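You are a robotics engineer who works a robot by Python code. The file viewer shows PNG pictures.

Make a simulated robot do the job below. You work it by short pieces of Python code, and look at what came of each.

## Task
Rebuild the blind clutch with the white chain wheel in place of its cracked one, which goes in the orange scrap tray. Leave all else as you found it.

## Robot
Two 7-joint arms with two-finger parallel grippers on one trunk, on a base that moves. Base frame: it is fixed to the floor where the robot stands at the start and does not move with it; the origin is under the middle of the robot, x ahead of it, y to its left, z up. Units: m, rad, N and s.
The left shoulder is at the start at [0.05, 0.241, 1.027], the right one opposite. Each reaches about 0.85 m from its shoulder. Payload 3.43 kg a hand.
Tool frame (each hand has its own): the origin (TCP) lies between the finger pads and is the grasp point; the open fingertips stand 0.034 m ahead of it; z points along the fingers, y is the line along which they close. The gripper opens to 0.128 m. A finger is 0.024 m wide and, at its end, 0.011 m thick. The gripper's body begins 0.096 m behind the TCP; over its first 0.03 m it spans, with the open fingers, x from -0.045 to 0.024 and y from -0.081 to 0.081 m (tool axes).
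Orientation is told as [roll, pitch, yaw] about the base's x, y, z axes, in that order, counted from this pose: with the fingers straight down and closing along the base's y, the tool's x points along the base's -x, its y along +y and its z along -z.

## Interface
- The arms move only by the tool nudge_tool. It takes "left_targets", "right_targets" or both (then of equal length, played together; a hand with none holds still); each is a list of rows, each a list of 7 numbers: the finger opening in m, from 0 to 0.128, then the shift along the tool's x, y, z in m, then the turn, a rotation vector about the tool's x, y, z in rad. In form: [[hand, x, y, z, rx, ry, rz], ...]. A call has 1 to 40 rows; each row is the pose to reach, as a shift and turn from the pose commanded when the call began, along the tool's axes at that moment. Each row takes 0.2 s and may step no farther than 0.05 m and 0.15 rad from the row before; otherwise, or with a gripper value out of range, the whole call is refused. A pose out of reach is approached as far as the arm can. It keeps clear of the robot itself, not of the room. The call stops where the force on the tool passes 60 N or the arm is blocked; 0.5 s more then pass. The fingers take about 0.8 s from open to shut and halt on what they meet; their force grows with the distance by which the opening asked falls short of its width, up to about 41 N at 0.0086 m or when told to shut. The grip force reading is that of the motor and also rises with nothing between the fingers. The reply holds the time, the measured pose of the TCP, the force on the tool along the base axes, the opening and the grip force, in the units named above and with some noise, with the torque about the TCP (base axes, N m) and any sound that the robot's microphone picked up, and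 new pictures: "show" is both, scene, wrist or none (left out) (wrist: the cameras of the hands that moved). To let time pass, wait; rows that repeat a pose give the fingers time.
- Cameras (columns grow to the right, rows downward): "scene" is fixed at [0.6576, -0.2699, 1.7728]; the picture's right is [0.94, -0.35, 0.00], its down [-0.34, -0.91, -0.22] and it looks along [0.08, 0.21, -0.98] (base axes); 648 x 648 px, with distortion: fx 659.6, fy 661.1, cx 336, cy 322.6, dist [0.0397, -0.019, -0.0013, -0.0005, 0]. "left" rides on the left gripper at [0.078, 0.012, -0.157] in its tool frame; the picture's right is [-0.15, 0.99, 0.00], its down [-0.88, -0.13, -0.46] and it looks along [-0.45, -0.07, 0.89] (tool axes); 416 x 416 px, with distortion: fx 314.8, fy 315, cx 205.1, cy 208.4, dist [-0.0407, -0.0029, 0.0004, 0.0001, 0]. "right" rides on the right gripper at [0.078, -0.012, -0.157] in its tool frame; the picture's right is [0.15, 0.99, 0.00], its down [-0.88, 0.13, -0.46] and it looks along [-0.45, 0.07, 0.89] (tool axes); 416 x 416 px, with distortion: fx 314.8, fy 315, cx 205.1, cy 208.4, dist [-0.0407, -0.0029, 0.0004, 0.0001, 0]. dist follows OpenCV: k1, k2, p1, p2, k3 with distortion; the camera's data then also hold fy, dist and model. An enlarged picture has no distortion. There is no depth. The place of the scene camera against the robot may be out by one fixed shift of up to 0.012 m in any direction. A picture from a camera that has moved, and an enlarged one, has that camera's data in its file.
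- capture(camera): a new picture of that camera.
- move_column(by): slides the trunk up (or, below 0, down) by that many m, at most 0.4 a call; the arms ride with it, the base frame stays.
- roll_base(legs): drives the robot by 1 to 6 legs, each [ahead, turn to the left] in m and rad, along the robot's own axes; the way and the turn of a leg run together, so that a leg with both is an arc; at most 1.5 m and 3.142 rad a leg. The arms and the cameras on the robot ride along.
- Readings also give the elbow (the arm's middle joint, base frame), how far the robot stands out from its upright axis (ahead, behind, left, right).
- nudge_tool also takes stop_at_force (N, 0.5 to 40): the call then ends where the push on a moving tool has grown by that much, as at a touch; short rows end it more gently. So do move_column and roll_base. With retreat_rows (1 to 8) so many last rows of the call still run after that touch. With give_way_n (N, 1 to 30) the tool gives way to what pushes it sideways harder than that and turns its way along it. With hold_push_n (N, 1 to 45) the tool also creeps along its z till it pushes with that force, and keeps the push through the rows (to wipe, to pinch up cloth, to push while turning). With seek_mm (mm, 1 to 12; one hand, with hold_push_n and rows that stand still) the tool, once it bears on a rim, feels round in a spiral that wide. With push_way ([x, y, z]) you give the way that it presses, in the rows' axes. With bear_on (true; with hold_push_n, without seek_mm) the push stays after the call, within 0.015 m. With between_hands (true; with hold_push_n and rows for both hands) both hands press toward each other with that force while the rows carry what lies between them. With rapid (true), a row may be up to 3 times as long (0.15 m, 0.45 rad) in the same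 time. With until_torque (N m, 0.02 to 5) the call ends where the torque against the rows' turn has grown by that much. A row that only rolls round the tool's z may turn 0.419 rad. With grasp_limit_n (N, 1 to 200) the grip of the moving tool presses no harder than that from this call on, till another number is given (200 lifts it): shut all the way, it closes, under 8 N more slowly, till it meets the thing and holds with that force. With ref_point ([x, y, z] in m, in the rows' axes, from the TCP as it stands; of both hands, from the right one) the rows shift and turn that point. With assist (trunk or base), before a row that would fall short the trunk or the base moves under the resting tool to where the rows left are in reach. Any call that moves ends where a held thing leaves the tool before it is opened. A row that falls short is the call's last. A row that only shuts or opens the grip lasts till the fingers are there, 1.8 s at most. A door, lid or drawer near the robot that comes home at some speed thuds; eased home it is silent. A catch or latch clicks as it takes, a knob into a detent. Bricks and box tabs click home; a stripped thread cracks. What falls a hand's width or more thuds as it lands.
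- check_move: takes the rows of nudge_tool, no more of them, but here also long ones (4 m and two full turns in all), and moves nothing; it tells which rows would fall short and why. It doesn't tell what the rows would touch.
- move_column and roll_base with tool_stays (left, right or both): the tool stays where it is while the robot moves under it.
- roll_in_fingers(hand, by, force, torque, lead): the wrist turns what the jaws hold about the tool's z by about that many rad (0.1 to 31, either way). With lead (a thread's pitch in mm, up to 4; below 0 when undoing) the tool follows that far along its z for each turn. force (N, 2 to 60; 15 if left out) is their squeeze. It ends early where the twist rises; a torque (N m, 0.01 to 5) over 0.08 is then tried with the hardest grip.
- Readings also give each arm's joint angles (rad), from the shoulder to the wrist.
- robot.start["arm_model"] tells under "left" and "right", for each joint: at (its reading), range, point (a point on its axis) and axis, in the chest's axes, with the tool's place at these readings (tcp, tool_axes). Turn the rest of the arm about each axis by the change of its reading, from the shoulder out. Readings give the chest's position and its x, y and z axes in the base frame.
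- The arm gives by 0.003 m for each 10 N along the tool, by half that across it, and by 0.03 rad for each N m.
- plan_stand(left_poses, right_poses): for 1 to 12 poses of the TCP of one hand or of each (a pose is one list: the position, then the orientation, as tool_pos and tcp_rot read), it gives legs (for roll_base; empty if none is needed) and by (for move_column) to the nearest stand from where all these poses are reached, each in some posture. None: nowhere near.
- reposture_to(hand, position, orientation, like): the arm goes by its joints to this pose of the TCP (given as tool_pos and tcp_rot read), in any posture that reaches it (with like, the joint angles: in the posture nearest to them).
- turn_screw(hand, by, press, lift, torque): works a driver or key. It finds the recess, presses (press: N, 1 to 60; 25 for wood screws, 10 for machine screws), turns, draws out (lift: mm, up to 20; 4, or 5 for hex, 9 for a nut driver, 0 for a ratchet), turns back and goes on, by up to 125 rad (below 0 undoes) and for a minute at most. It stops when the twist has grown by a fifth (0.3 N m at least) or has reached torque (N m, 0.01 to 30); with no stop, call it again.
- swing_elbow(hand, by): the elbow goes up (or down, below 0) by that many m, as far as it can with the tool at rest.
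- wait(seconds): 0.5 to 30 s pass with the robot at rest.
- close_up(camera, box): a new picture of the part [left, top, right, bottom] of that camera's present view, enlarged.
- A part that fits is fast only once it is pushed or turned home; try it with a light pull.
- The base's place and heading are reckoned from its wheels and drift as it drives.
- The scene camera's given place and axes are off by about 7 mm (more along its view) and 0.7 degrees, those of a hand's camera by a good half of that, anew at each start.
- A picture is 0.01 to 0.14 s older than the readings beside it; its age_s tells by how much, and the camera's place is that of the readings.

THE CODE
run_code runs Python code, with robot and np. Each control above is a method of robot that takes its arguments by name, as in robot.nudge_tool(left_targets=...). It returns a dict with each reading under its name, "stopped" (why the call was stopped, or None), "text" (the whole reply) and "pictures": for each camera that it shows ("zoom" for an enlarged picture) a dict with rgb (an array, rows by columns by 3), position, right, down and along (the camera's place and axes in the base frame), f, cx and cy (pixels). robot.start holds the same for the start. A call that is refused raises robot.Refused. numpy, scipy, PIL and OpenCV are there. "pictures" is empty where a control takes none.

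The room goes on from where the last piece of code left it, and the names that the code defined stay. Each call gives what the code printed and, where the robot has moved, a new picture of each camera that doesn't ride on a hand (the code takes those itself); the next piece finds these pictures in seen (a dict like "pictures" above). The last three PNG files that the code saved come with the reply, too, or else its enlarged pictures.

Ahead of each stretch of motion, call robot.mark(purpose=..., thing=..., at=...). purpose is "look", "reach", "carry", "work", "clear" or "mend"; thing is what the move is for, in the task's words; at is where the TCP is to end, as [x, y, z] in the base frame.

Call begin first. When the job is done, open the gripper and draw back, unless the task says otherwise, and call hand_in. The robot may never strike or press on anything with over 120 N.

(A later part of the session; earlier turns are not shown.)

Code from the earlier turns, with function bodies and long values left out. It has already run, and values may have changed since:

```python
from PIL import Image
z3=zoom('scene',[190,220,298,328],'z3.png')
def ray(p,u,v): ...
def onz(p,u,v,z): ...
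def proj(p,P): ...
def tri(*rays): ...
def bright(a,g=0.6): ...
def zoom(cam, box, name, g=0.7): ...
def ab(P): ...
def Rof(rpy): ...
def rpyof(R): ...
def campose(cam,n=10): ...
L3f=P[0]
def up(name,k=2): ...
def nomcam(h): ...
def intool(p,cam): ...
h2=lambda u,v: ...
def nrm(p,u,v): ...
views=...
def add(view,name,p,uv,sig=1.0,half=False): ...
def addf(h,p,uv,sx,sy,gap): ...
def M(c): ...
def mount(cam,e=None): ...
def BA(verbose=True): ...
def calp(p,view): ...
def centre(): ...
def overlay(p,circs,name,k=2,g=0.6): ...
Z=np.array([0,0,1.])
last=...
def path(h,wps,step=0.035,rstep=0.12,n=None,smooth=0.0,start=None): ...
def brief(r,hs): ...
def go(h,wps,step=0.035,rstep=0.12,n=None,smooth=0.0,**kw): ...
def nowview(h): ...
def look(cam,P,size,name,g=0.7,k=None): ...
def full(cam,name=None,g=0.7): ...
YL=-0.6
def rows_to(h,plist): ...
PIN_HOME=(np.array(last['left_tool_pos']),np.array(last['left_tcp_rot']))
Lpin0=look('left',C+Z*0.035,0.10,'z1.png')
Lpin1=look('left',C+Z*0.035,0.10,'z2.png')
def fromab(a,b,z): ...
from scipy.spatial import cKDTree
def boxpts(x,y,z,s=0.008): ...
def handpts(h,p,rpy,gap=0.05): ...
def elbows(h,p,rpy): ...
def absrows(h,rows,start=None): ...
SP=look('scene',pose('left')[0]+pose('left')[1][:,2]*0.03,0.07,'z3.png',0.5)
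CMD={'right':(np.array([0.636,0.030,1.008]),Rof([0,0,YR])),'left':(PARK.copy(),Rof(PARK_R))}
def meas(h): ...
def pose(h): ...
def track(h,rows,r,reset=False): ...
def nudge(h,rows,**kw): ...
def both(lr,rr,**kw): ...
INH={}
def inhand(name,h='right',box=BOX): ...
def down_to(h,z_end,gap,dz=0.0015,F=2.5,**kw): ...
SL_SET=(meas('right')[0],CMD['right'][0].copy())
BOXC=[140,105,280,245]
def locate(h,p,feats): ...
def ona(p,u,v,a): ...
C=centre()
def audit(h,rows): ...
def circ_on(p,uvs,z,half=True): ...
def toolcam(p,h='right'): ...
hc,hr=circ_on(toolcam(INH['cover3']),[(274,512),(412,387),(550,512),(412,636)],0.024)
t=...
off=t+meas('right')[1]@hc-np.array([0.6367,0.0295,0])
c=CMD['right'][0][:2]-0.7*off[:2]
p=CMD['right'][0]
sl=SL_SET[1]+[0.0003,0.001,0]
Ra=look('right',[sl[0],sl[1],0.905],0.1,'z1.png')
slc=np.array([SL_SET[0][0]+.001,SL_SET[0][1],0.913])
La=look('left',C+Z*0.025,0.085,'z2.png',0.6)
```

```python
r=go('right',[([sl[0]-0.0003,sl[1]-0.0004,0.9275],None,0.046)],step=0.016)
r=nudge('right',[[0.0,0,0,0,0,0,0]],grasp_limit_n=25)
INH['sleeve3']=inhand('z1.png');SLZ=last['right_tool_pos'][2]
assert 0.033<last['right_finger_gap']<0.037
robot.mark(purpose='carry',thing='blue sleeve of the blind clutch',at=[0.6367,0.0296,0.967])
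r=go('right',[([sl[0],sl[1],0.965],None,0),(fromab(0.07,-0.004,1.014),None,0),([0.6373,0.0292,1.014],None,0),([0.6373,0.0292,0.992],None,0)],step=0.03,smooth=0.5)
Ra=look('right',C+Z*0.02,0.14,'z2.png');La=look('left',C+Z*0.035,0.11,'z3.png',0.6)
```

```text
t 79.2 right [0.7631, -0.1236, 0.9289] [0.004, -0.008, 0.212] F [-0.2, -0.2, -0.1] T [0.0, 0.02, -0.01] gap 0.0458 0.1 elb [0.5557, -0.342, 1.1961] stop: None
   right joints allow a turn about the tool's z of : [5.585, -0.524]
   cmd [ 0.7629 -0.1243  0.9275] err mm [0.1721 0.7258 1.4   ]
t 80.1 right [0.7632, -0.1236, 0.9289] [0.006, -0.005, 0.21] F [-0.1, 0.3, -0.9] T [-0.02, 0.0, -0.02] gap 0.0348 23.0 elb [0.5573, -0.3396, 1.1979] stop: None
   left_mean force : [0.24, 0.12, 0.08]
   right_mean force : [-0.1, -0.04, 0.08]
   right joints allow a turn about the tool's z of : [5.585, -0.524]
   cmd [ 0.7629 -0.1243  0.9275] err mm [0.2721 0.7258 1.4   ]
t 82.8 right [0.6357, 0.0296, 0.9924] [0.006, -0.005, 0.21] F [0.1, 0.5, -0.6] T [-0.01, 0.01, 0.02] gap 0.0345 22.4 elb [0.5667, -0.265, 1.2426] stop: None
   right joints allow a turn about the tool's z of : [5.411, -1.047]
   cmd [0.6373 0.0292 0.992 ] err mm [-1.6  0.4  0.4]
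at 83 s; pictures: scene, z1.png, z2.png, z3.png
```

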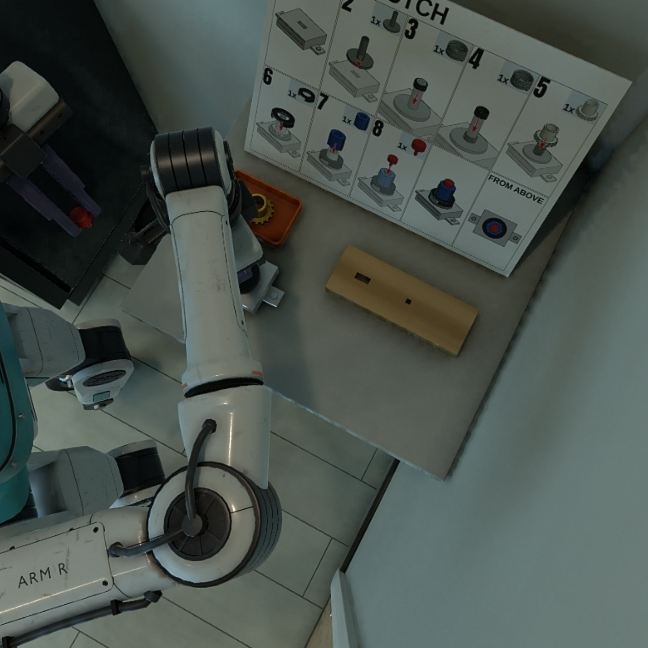

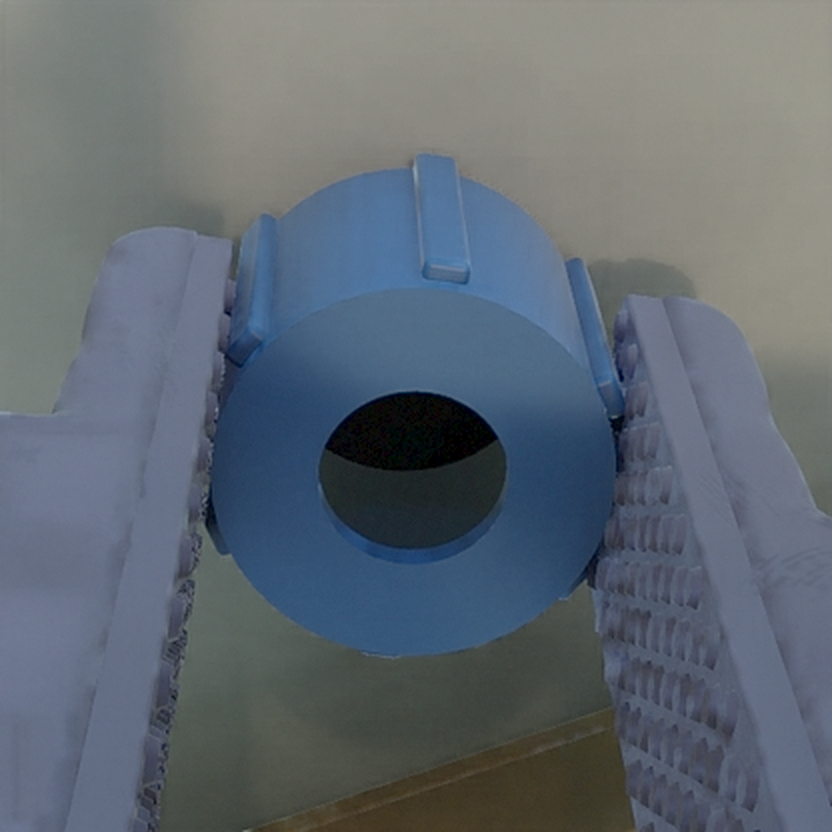

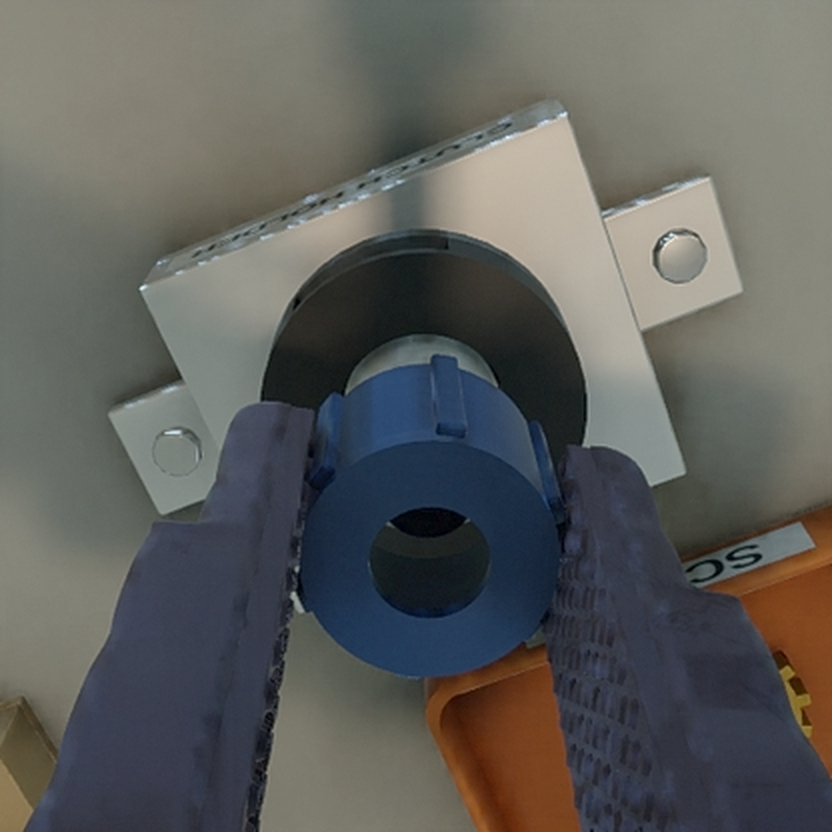

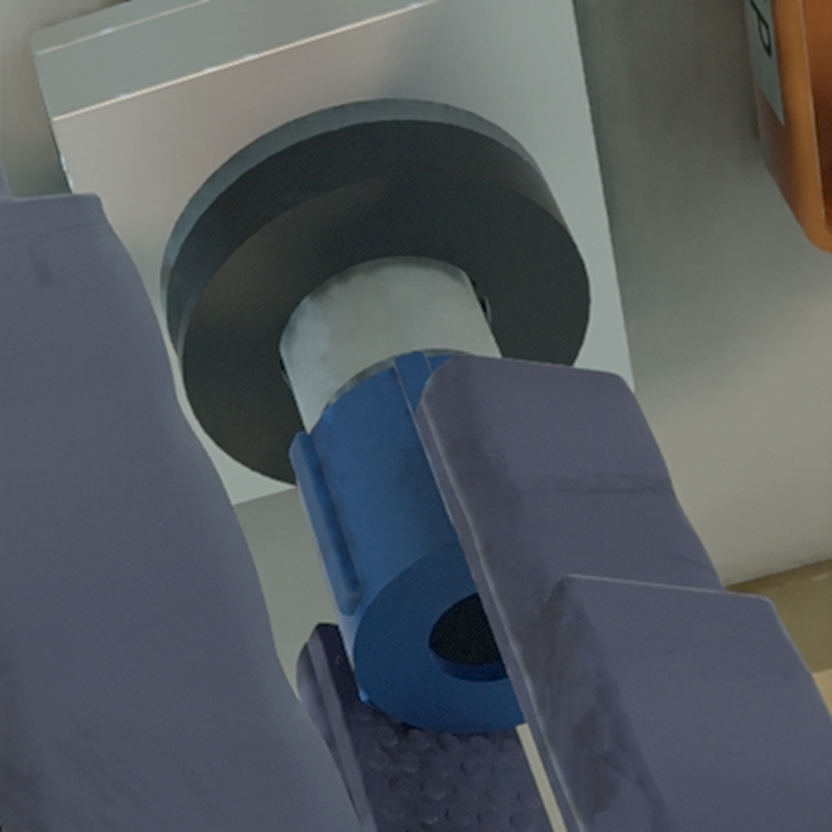

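```python
t,cam=locate('right',Ra,dict(FL=(567,111),FR=(139,290),BL=(687,473),boltL=(680,256),boltR=(177,452),earFL=(710,176),earBL=(744,291),earFR=(107,415),earBR=(161,517)))
hc,hr=circ_on(toolcam(INH['sleeve3']),[(318,476),(413,391),(507,476),(413,563)],0.0152);print(hc,hr)
off=t+meas('right')[1]@hc-np.array([0.6367,0.0296,0]);print('hole offset',off)
assert np.hypot(*off[:2])<0.003
c=CMD['right'][0][:2]-0.8*off[:2]
r=nudge('right',rows_to('right',[([c[0],c[1],z],None,0) for z in [0.990,0.9875,0.9855,0.9835,0.981,0.978,0.975,0.9725,0.9705,0.969,0.9675,0.966,0.9645,0.963,0.9615]]),stop_at_force=5)
INH['sleeve4']=inhand('z1.png');La=look('left',C+Z*0.025,0.085,'z2.png',0.6)
```

```text
seen tcp [0.636  0.0293 0.9916] minus reading mm [ 0.3429 -0.2833 -0.8337] rot [ 0.0003  0.0009 -0.0003] rms 0.47
[-0.0008  0.0001  0.0152] 0.008172355379911206
hole offset [0.0002 0.0001 0.9764]
t 86.1 right [0.6365, 0.0301, 0.968] [0.006, -0.005, 0.21] F [-0.3, 0.4, 1.0] T [0.0, 0.01, 0.0] gap 0.0345 22.7 elb [0.5683, -0.2654, 1.2304] stop: stopped in row 14 (right hand): the force on the tool changed by as much as was asked; the commanded pose now lies on the row's line, as far along as the tool got
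   right joints allow a turn about the tool's z of : [5.061, -1.047]
   stopped in row 14 (right hand) : the force on the tool changed by as much as was asked; the commanded pose now lies on the row's line, as far along as the tool got
   cmd [0.6371 0.0291 0.968 ] err mm [-0.6434  0.9678 -0.0172]
at 86 s; pictures: scene, z1.png, z2.png
```

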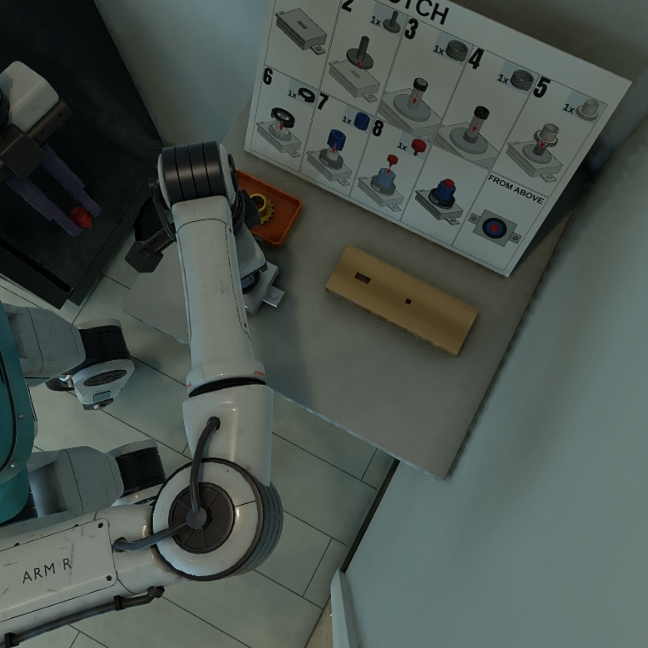

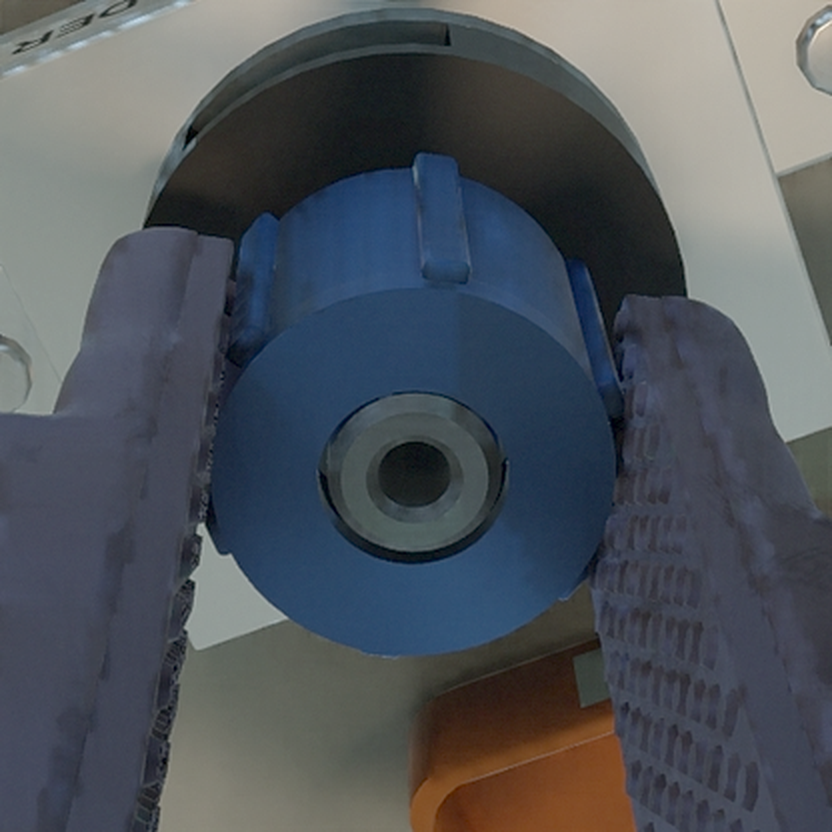

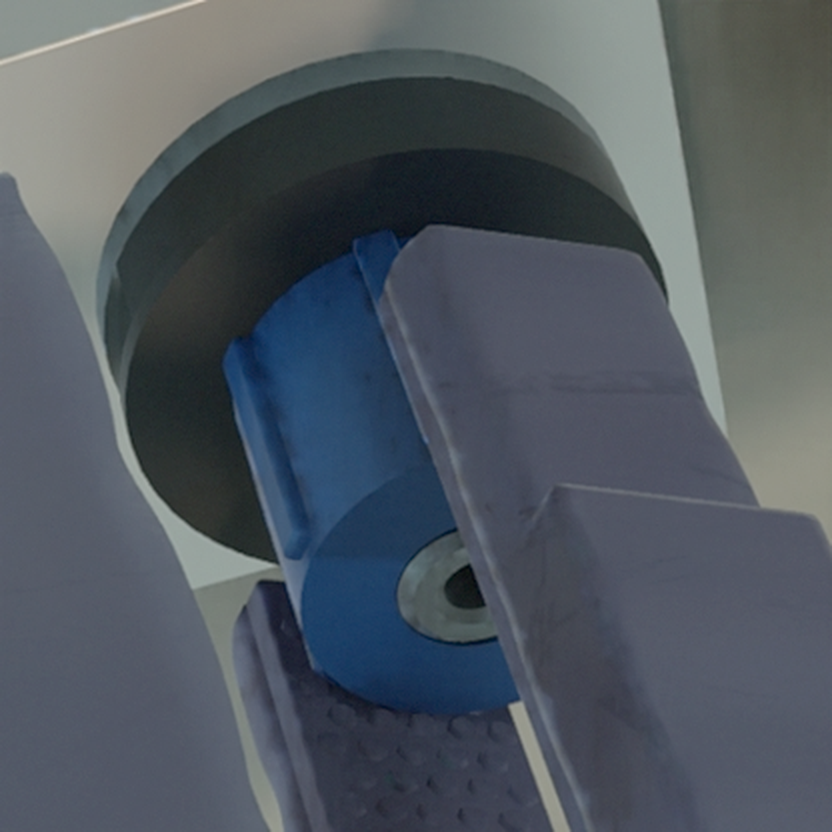

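```python
PINP=np.array([0.6362,0.0299,1.012]);PINR=[0,0,YL]
T=cKDTree(np.vstack([handpts('left',PINP,PINR,.03),handpts('left',PINP-Z*0.03,PINR,.03)]))
for wr,rpy in [((0.57,-0.19,1.28),(0,-0.25,0.75)),((0.55,-0.18,1.28),(0,-0.25,0.75)),((0.54,-0.18,1.28),(0,-0.25,0.72)),((0.53,-0.19,1.28),(0,-0.25,0.75))]:
    p=np.array(wr)+0.236*Rof(rpy)[:,2];d,E=elbows('right',p,rpy);cam=calp(L3f,('right',p,np.array(rpy),False))
    print(p,round(d,3),max(ab(e)[0] for e in E).round(3),T.query(handpts('right',p,rpy,0.05))[0].min().round(3),proj(cam,[C,C+Z*0.05,C+Z*0.08]).round().tolist())
Lp=zoom('left',[175,145,245,215],'z1.png',0.6);up('z1.png')
print(circ_on(toolcam(Lpin1,'left'),[(315,531),(413,626),(511,531)],0.025))
```

```text
[ 0.6127 -0.1502  1.0513] 0.325 0.26 0.044 [[288.0, 225.0], [296.0, 256.0], [301.0, 279.0]]
[ 0.5927 -0.1402  1.0513] 0.308 0.26 0.047 [[270.0, 227.0], [275.0, 259.0], [279.0, 281.0]]
[ 0.5839 -0.1415  1.0513] 0.299 0.26 0.051 [[269.0, 230.0], [274.0, 261.0], [277.0, 284.0]]
[ 0.5727 -0.1502  1.0513] 0.288 0.261 0.066 [[261.0, 239.0], [265.0, 270.0], [268.0, 292.0]]
(array([-0.0026, -0.0002,  0.025 ]), np.float64(0.010519075580759426))
at 86 s; pictures: z1.png
```

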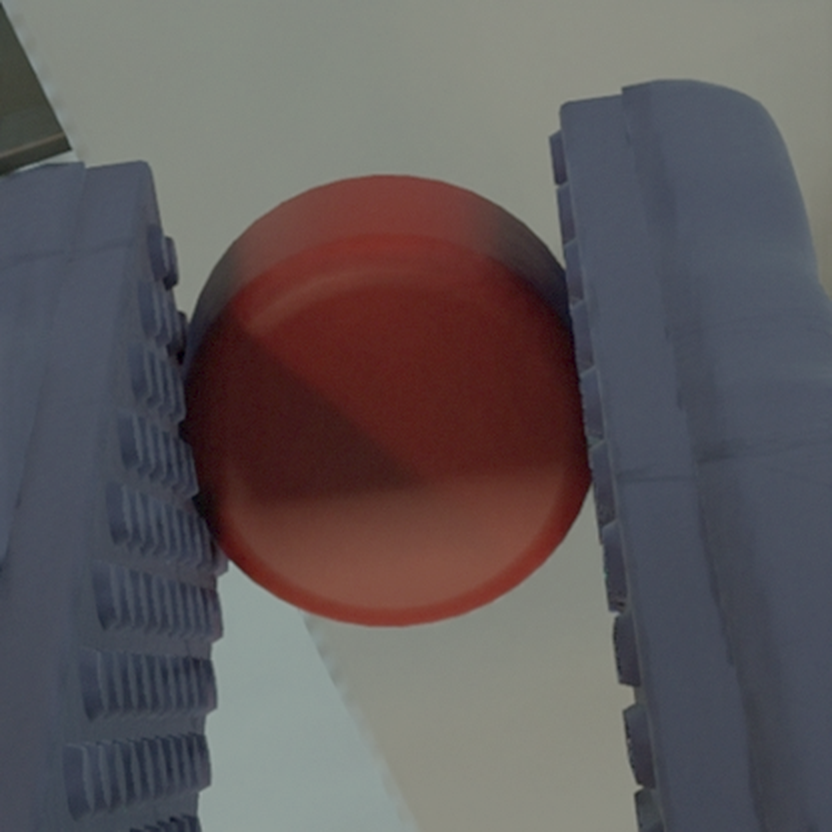

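```python
for p,uvs in [(Lpin0,[(418,381),(420,597)]),(Lp,[(388,174),(392,627)])]:
    print([onz(toolcam(p,'left'),*h2(*uv),z) for uv,z in zip(uvs,[0.033,0.024])])
robot.mark(purpose='clear',thing='blue sleeve of the blind clutch',at=[0.61,-0.21,1.03])
r=nudge('right',[[0.048,0,0,0,0,0,0]])
p=CMD['right'][0]
rr=path('right',[([p[0],p[1],1.005],None,0.05),([0.61,-0.21,1.03],None,0.06)],step=0.033,smooth=0.5)
lr=[[0,0,0,0,0,0,0]]*5+path('left',[([0.6362,0.0299,1.03],PINR,0),([0.6362,0.0299,1.008],PINR,0)],step=0.028,smooth=0.5)
rr+=[rr[-1]]*(len(lr)-len(rr))
cl=[cKDTree(handpts('left',p,e,.02)).query(handpts('right',q,f,gg))[0].min() for (p,e,g),(q,f,gg) in zip(absrows('left',lr),absrows('right',rr))];print(np.round(cl,3))
assert min(cl)>0.035
robot.mark(purpose='carry',thing='red pin of the blind clutch (right hand draws back)',at=[0.6362,0.0299,0.9866])
r=both(lr,rr)
La=look('left',C+Z*0.02,0.14,'z1.png')
```

```text
[array([0.0096, 0.0014, 0.033 ]), array([-0.0125, -0.0015,  0.024 ])]
[array([0.0094, 0.0016, 0.033 ]), array([-0.0127, -0.0013,  0.024 ])]
t 86.9 right [0.6364, 0.0301, 0.9679] [0.006, -0.005, 0.21] F [-0.1, 0.1, -0.4] T [0.01, 0.01, 0.0] gap 0.0486 0.1 elb [0.5683, -0.2654, 1.2304] stop: None
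   left_mean force : [0.17, 0.06, -0.01]
   right_mean force : [0.12, -0.2, -0.02]
   right joints allow a turn about the tool's z of : [5.061, -1.047]
   cmd [0.6371 0.0291 0.968 ] err mm [-0.7434  0.9678 -0.1172]
[0.057 0.05  0.072 0.092 0.113 0.124 0.124 0.128 0.122 0.113 0.092 0.071
 0.06  0.06 ]
t 90.2 left [0.6348, 0.0329, 1.0083] [0.001, -0.001, -0.599] F [-1.1, -0.1, -0.3] T [0.0, 0.01, 0.01] gap 0.0202 41.1 elb [0.557, 0.32, 1.2238] stop: None
t 90.2 right [0.6097, -0.2104, 1.029] [-0.002, -0.002, 0.211] F [0.3, 0.0, 0.3] T [0.0, 0.01, 0.01] gap 0.0595 0.1 elb [0.4643, -0.4695, 1.2421] stop: None
   left joints allow a turn about the tool's z of : [3.665, -2.269]
   right joints allow a turn about the tool's z of : [5.236, -0.698]
   cmd [0.6362 0.0299 1.008 ] err mm [-1.4  3.   0.3]
   cmd [ 0.61 -0.21  1.03] err mm [-0.3 -0.4 -1. ]
at 90 s; pictures: scene, z1.png
```

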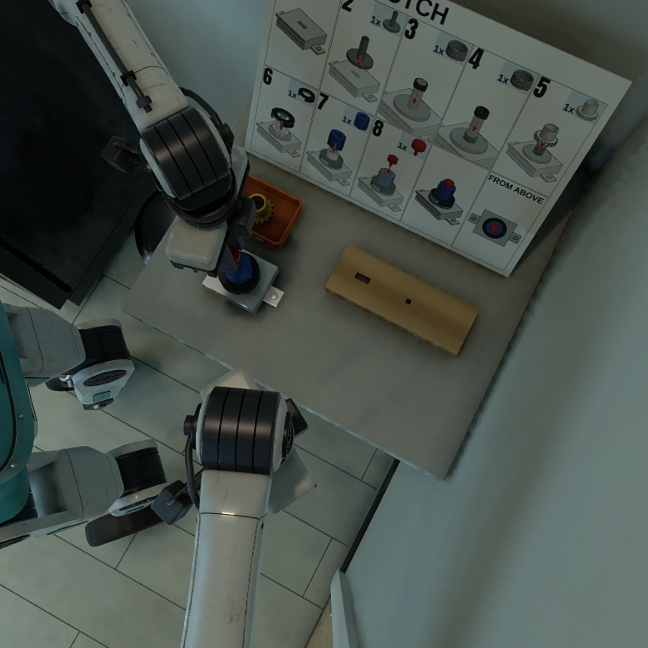

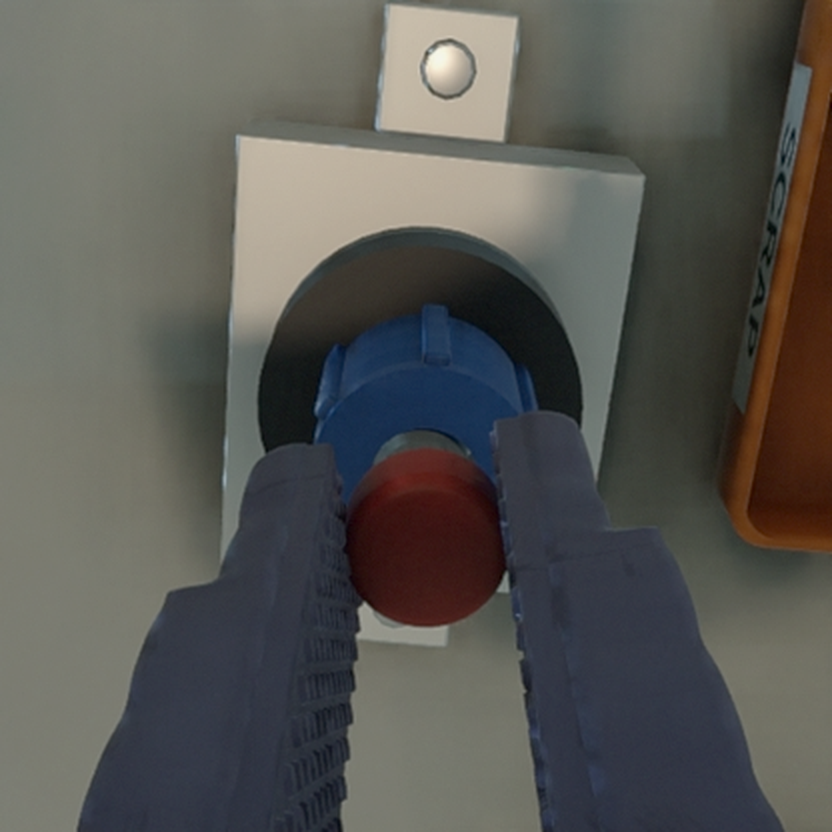

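```python
t,cam=locate('left',La,dict(FL=(237,135),BL=(645,175),boltL=(448.5,68.5),earFL=(387,4),earBL=(519,16),earBR=(446,646)))
TN,RN=t,meas('left')[1]
keep=dict(last);last['left_tool_pos']=PIN_HOME[0];last['left_tcp_rot']=PIN_HOME[1]
th,camh=locate('left',Lpin0,dict(FL=(180,14),BL=(714,67),earBR=(453,671)))
last.update(keep)
print('now minus home mm',(TN-th)*1000)
circs=[(np.array([.6367,.0296,z]),d/2) for z,d in [(0.9015,.0555),(0.9195,.0555),(0.9195,.0345),(0.9525,.0345),(0.9525,.016)]]
overlay(cam,circs,'z1.png',2.4);overlay(camh,circs+[(np.array([.6367,.0296,z]),.011) for z in (.9535,.9625)],'z2.png',2.4)
Sp=look('scene',C+Z*0.06,0.07,'z3.png',0.5)
```

```text
seen tcp [0.6351 0.032  1.0086] minus reading mm [ 0.2896 -0.9483  0.3084] rot [-0.0002 -0.0003 -0.0002] rms 0.44
seen tcp [0.6357 0.0303 0.986 ] minus reading mm [-0.1014 -0.2269 -0.6075] rot [-0.0003 -0.0002 -0.0005] rms 0.26
now minus home mm [-0.609   1.6786 22.6159]
at 90 s; pictures: z1.png, z2.png, z3.png
```

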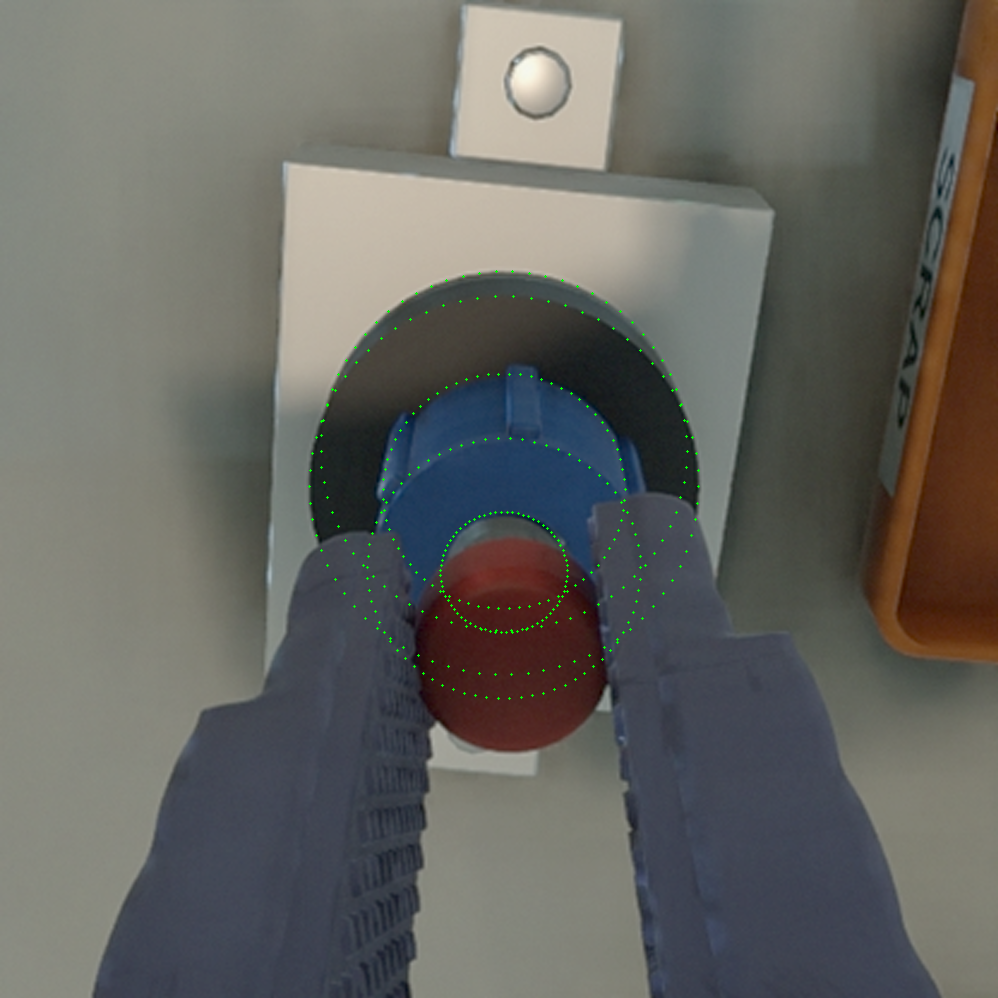

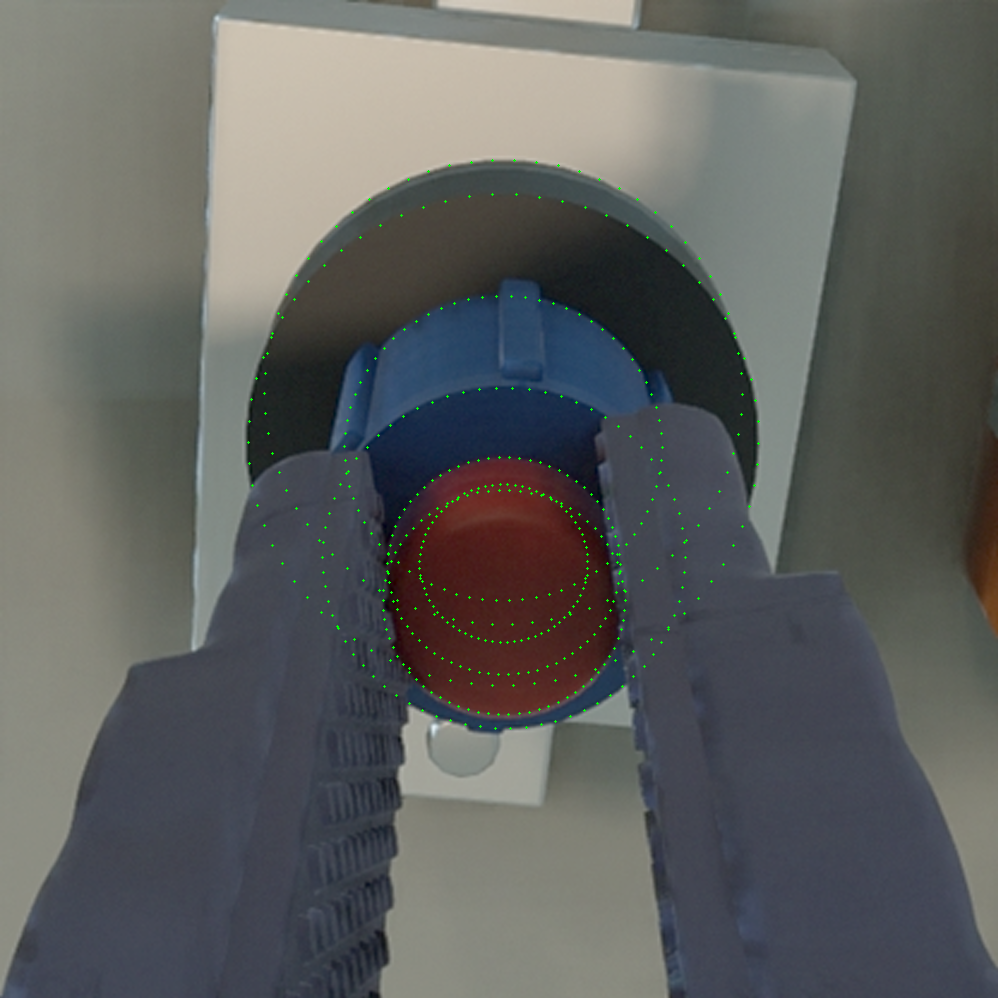

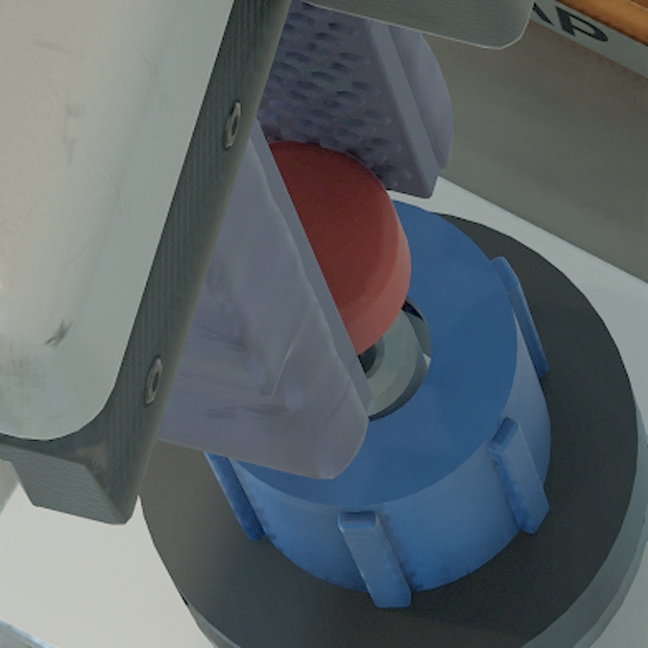

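```python
_,tL,eL,_=views['L4'];RL=Rof(eL)
X,d=tri(ray(calp(SP,'S'),414,393),(tL+RL@np.array([-0.0014,0,0]),RL[:,2]));tipz=(RL.T@(X-tL))[2]+0.002;print('tip at tool z',tipz,d)
gap=TN[2]-tipz-0.9526;print('tip above stud',gap)
dz=float(np.clip(gap-0.0025,0,0.006))
p=CMD['left'][0];q=p+np.array([0.0005,-0.0015,-dz])
r=nudge('left',rows_to('left',[(p+(q-p)*[0.8,0.8,0.5],None,0),(q,None,0)]))
La=look('left',C+Z*0.015,0.14,'z1.png')
```

```text
tip at tool z 0.04707117753594916 [np.float64(0.0005020414064999946), np.float64(0.0005020414065000593)]
tip above stud 0.008937224536395338
t 91.1 left [0.6366, 0.0302, 1.0024] [-0.001, -0.001, -0.599] F [0.4, 0.3, -0.9] T [-0.03, 0.0, -0.02] gap 0.0202 40.8 elb [0.5563, 0.3206, 1.2185] stop: None
   left joints allow a turn about the tool's z of : [3.665, -2.269]
   cmd [0.6367 0.0284 1.002 ] err mm [-0.1  1.8  0.4]
at 91 s; pictures: scene, z1.png
```

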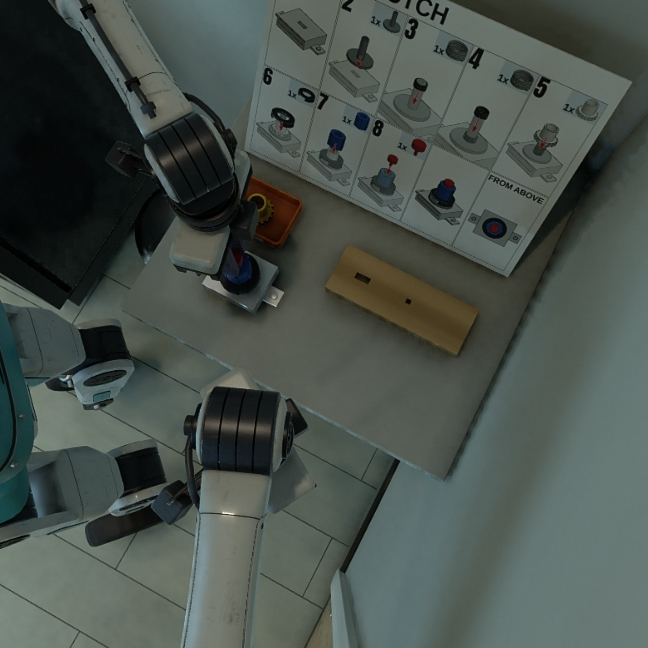

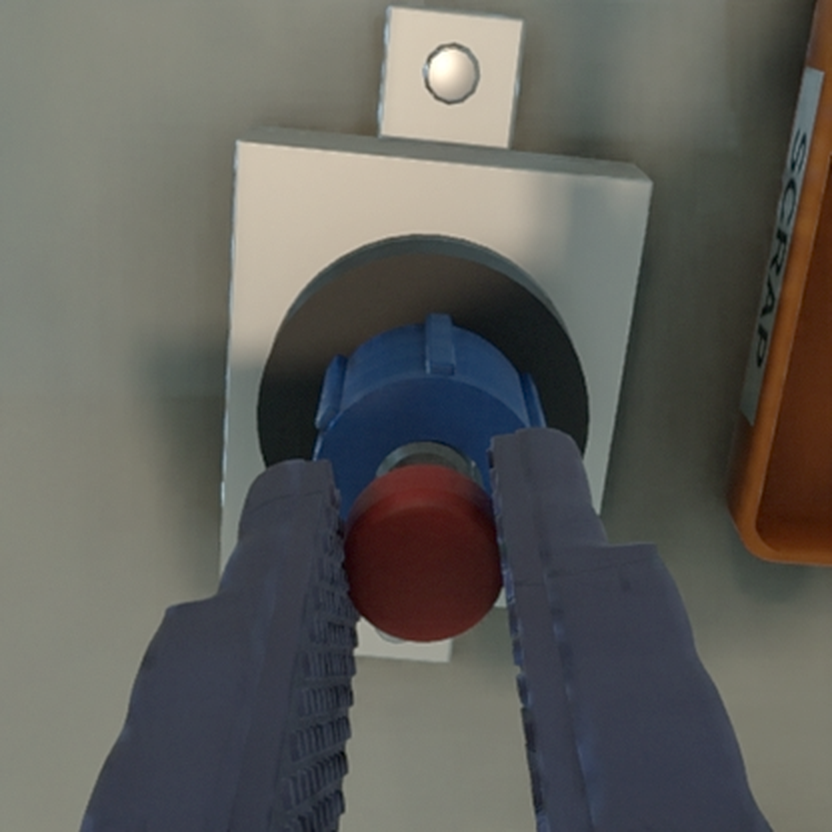

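```python
t,cam=locate('left',La,dict(FL=(236,141),BL=(653,182),boltL=(451.5,73.5),earFL=(389,7),earBL=(524,20),earBR=(450,662)))
off=t-th;print('now minus home mm',off*1000)
assert np.hypot(*off[:2])<0.0015
c=CMD['left'][0][:2]-0.7*off[:2]
robot.mark(purpose='work',thing='red pin of the blind clutch',at=[0.6358,0.0303,0.9864])
r=nudge('left',rows_to('left',[([c[0],c[1],z],None,0) for z in np.arange(1.0005,0.980,-0.0015)]),stop_at_force=8)
La=look('left',C+Z*0.035,0.10,'z1.png')
```

```text
seen tcp [0.6366 0.0296 1.0023] minus reading mm [-0.0321 -0.6043 -0.0898] rot [-0.0003 -0.0004 -0.0011] rms 0.46
now minus home mm [ 0.8694 -0.6774 16.3177]
t 94.1 left [0.6357, 0.0296, 0.9881] [-0.001, -0.001, -0.599] F [-0.9, -1.3, -3.3] T [-0.04, 0.04, 0.01] gap 0.0202 41.3 elb [0.5615, 0.3218, 1.2134] stop: stopped in row 13 (left hand): the force on the tool changed by as much as was asked; the commanded pose now lies on the row's line, as far along as the tool got
   left joints allow a turn about the tool's z of : [3.665, -2.269]
   stopped in row 13 (left hand) : the force on the tool changed by as much as was asked; the commanded pose now lies on the row's line, as far along as the tool got
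   cmd [0.6361 0.0289 0.9881] err mm [-0.3914  0.7258  0.0138]
at 94 s; pictures: scene, z1.png
```

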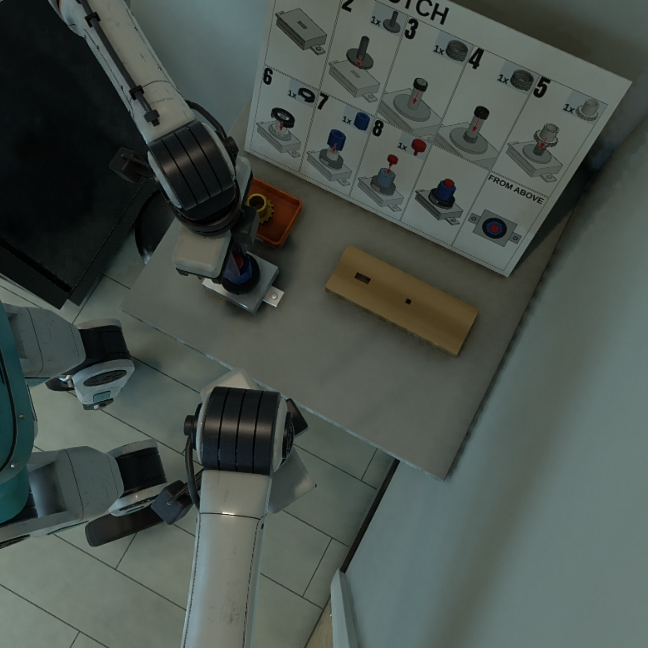

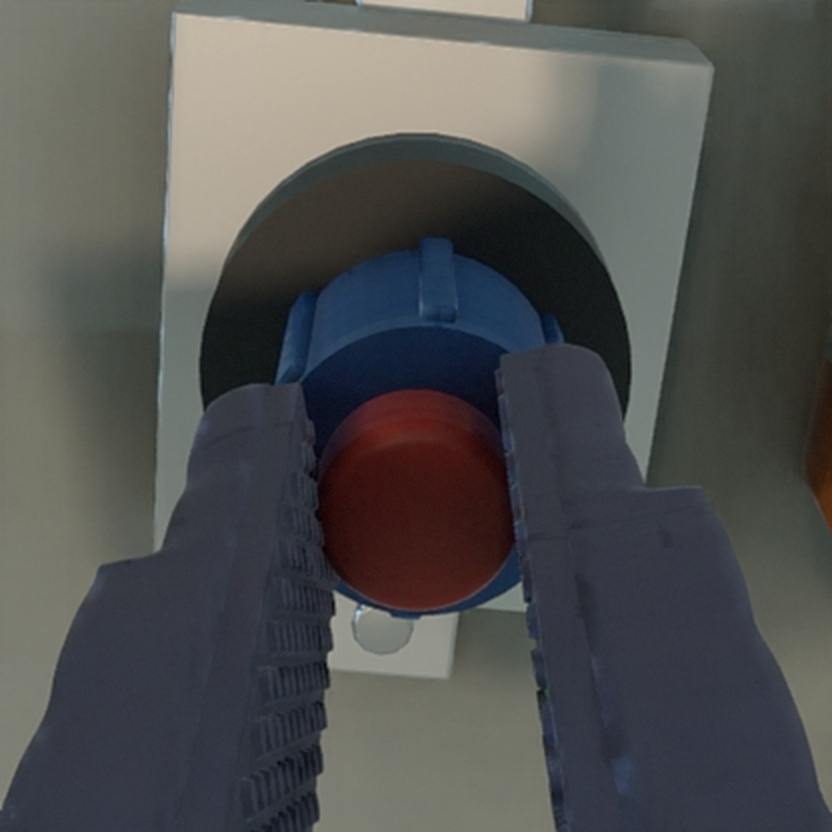

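```python
r=nudge('left',[[0,0,0,z,0,0,0] for z in [0.003,0.0055,0.0075,0.009]])
La=look('left',C+Z*0.035,0.10,'z1.png')
```

```text
t 95.1 left [0.6355, 0.0311, 0.9868] [0.001, -0.002, -0.599] F [-2.0, 1.5, 9.6] T [0.04, 0.09, 0.0] gap 0.0202 41.1 elb [0.5592, 0.3192, 1.2119] stop: None
   left joints allow a turn about the tool's z of : [3.665, -2.269]
   heard : snap
   cmd [0.6361 0.0289 0.9791] err mm [-0.5914  2.2258  7.7138]
at 95 s; pictures: scene, z1.png
```

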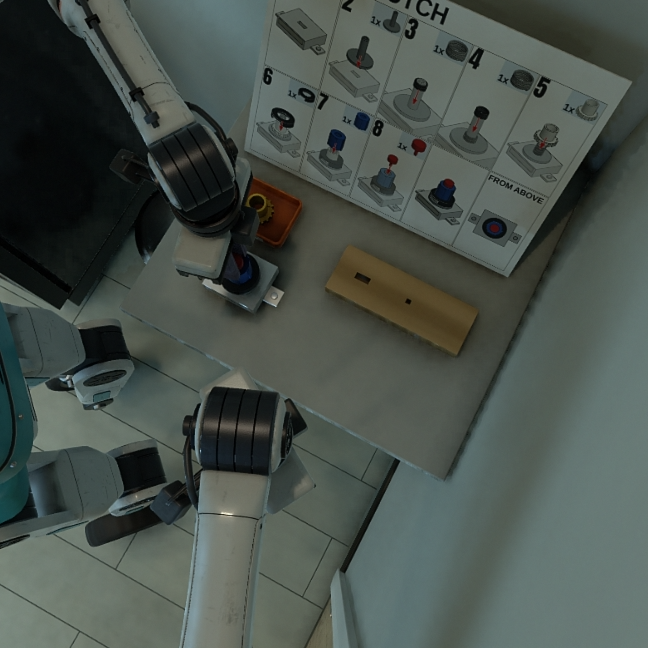

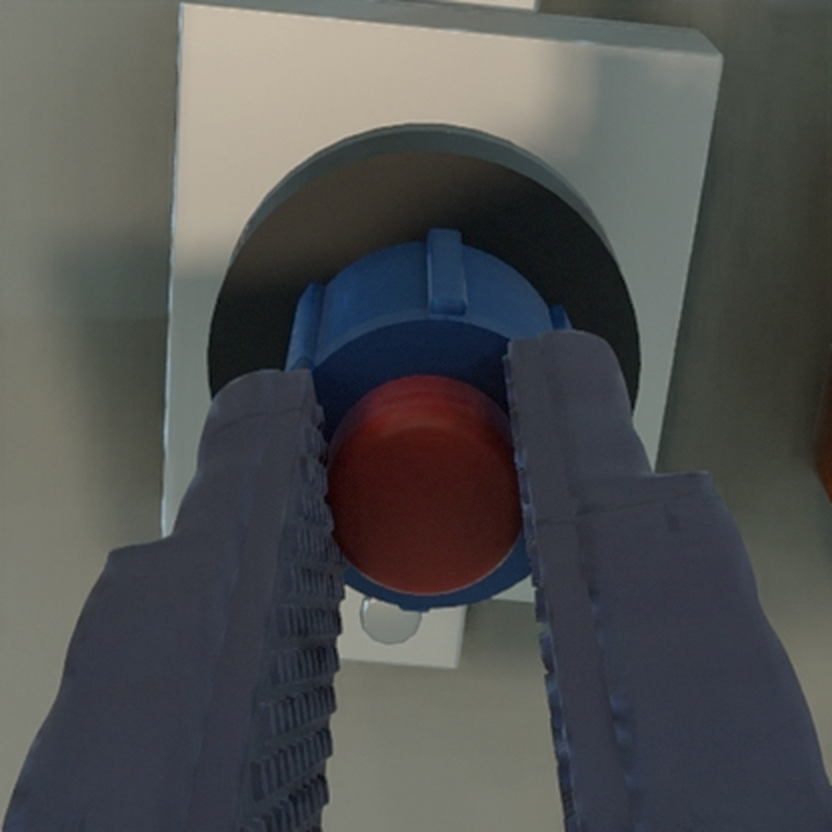

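```python
r=nudge('left',[[0,0,0,-z,0,0,0] for z in [0.004,0.0065,0.0077]])
La=look('left',C+Z*0.035,0.10,'z1.png')
```

```text
t 96.1 left [0.6359, 0.03, 0.9869] [-0.004, 0.0, -0.6] F [0.0, -2.4, -6.2] T [-0.1, 0.04, 0.0] gap 0.0202 41.3 elb [0.557, 0.3228, 1.2089] stop: None
   left joints allow a turn about the tool's z of : [3.665, -2.269]
   cmd [0.6361 0.0289 0.9868] err mm [-0.1914  1.1258  0.1138]
at 96 s; pictures: scene, z1.png
```

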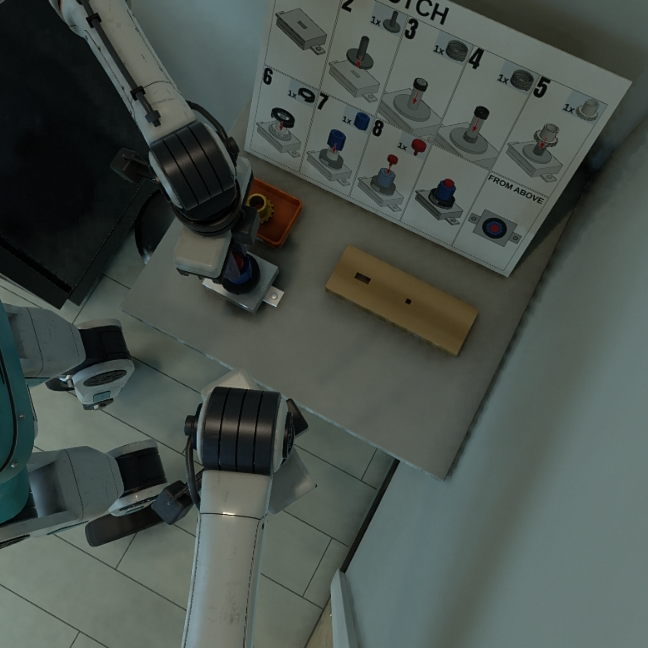

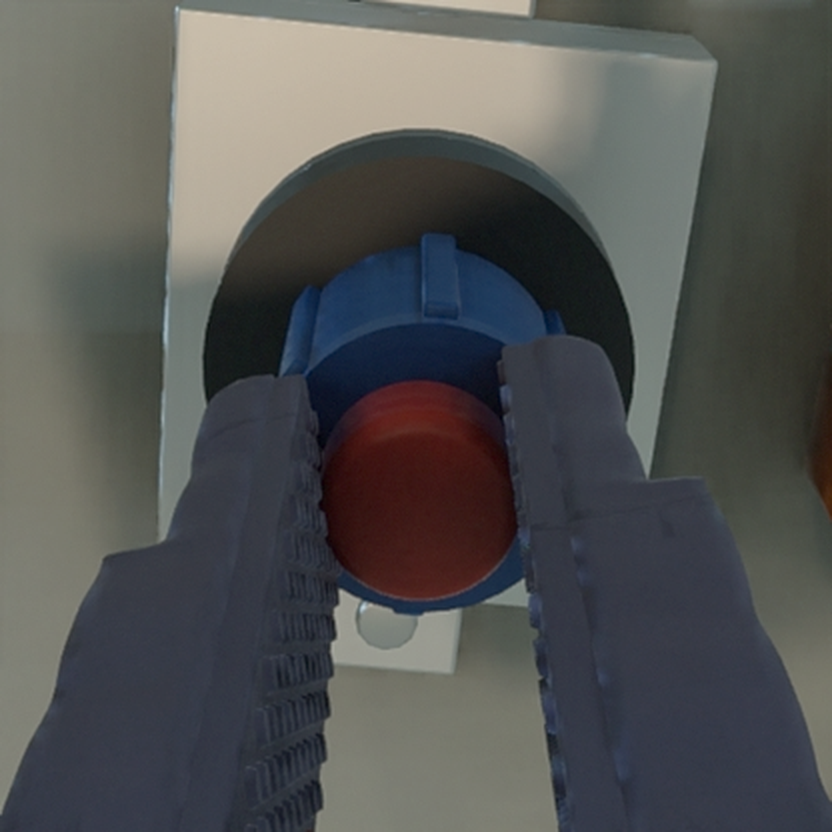

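```python
robot.mark(purpose='clear',thing='blind clutch',at=[0.54,0.10,1.085])
r=nudge('left',[[0.045,0,0,0,0,0,0]])
p=CMD['left'][0]
r=go('left',[([p[0],p[1],1.025],None,0.05),([0.54,0.10,1.085],None,0.06)],step=0.03,smooth=0.5)
E1=zoom('scene',[190,220,298,328],'z1.png')
Image.fromarray(np.hstack([bright(z3['rgb'],.6),bright(E1['rgb'],.6)])).save('z1.png')
def redc(p):
    a=p['rgb'].astype(float);m=(a[...,0]>1.8*a[...,1])&(a[...,0]>1.8*a[...,2])&(a[...,0]>30);m[:185]=False
    yy,xx=np.nonzero(m);return xx.mean(),yy.mean(),len(xx)
print(redc(z3),redc(E1))
E2=zoom('scene',[200,155,310,265],'z2.png')
La=look('left',C+Z*0.03,0.11,'z3.png',0.6)
```

```text
t 97.3 left [0.6362, 0.0301, 0.9873] [-0.006, 0.0, -0.6] F [0.6, 1.5, 0.8] T [-0.02, 0.01, 0.0] gap 0.0452 0.0 elb [0.557, 0.3228, 1.2089] stop: None
   left_mean force : [-0.73, -0.41, -0.76]
   right_mean force : [-0.08, -0.1, -0.17]
   left joints allow a turn about the tool's z of : [3.665, -2.269]
   cmd [0.6361 0.0289 0.9868] err mm [0.1086 1.2258 0.5138]
t 99.2 left [0.5405, 0.0999, 1.0867] [0.002, -0.001, -0.598] F [0.8, -0.1, 0.3] T [-0.01, -0.03, -0.02] gap 0.0586 0.2 elb [0.5244, 0.3939, 1.2578] stop: None
   left joints allow a turn about the tool's z of : [4.014, -2.793]
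   cmd [0.54  0.1   1.085] err mm [ 0.5 -0.1  1.7]
(np.float64(265.1990071704357), np.float64(251.11406508549365), 9065) (np.float64(264.44843391902214), np.float64(249.77485539670414), 9163)
at 99 s; pictures: scene, z1.png, z2.png, z3.png
```

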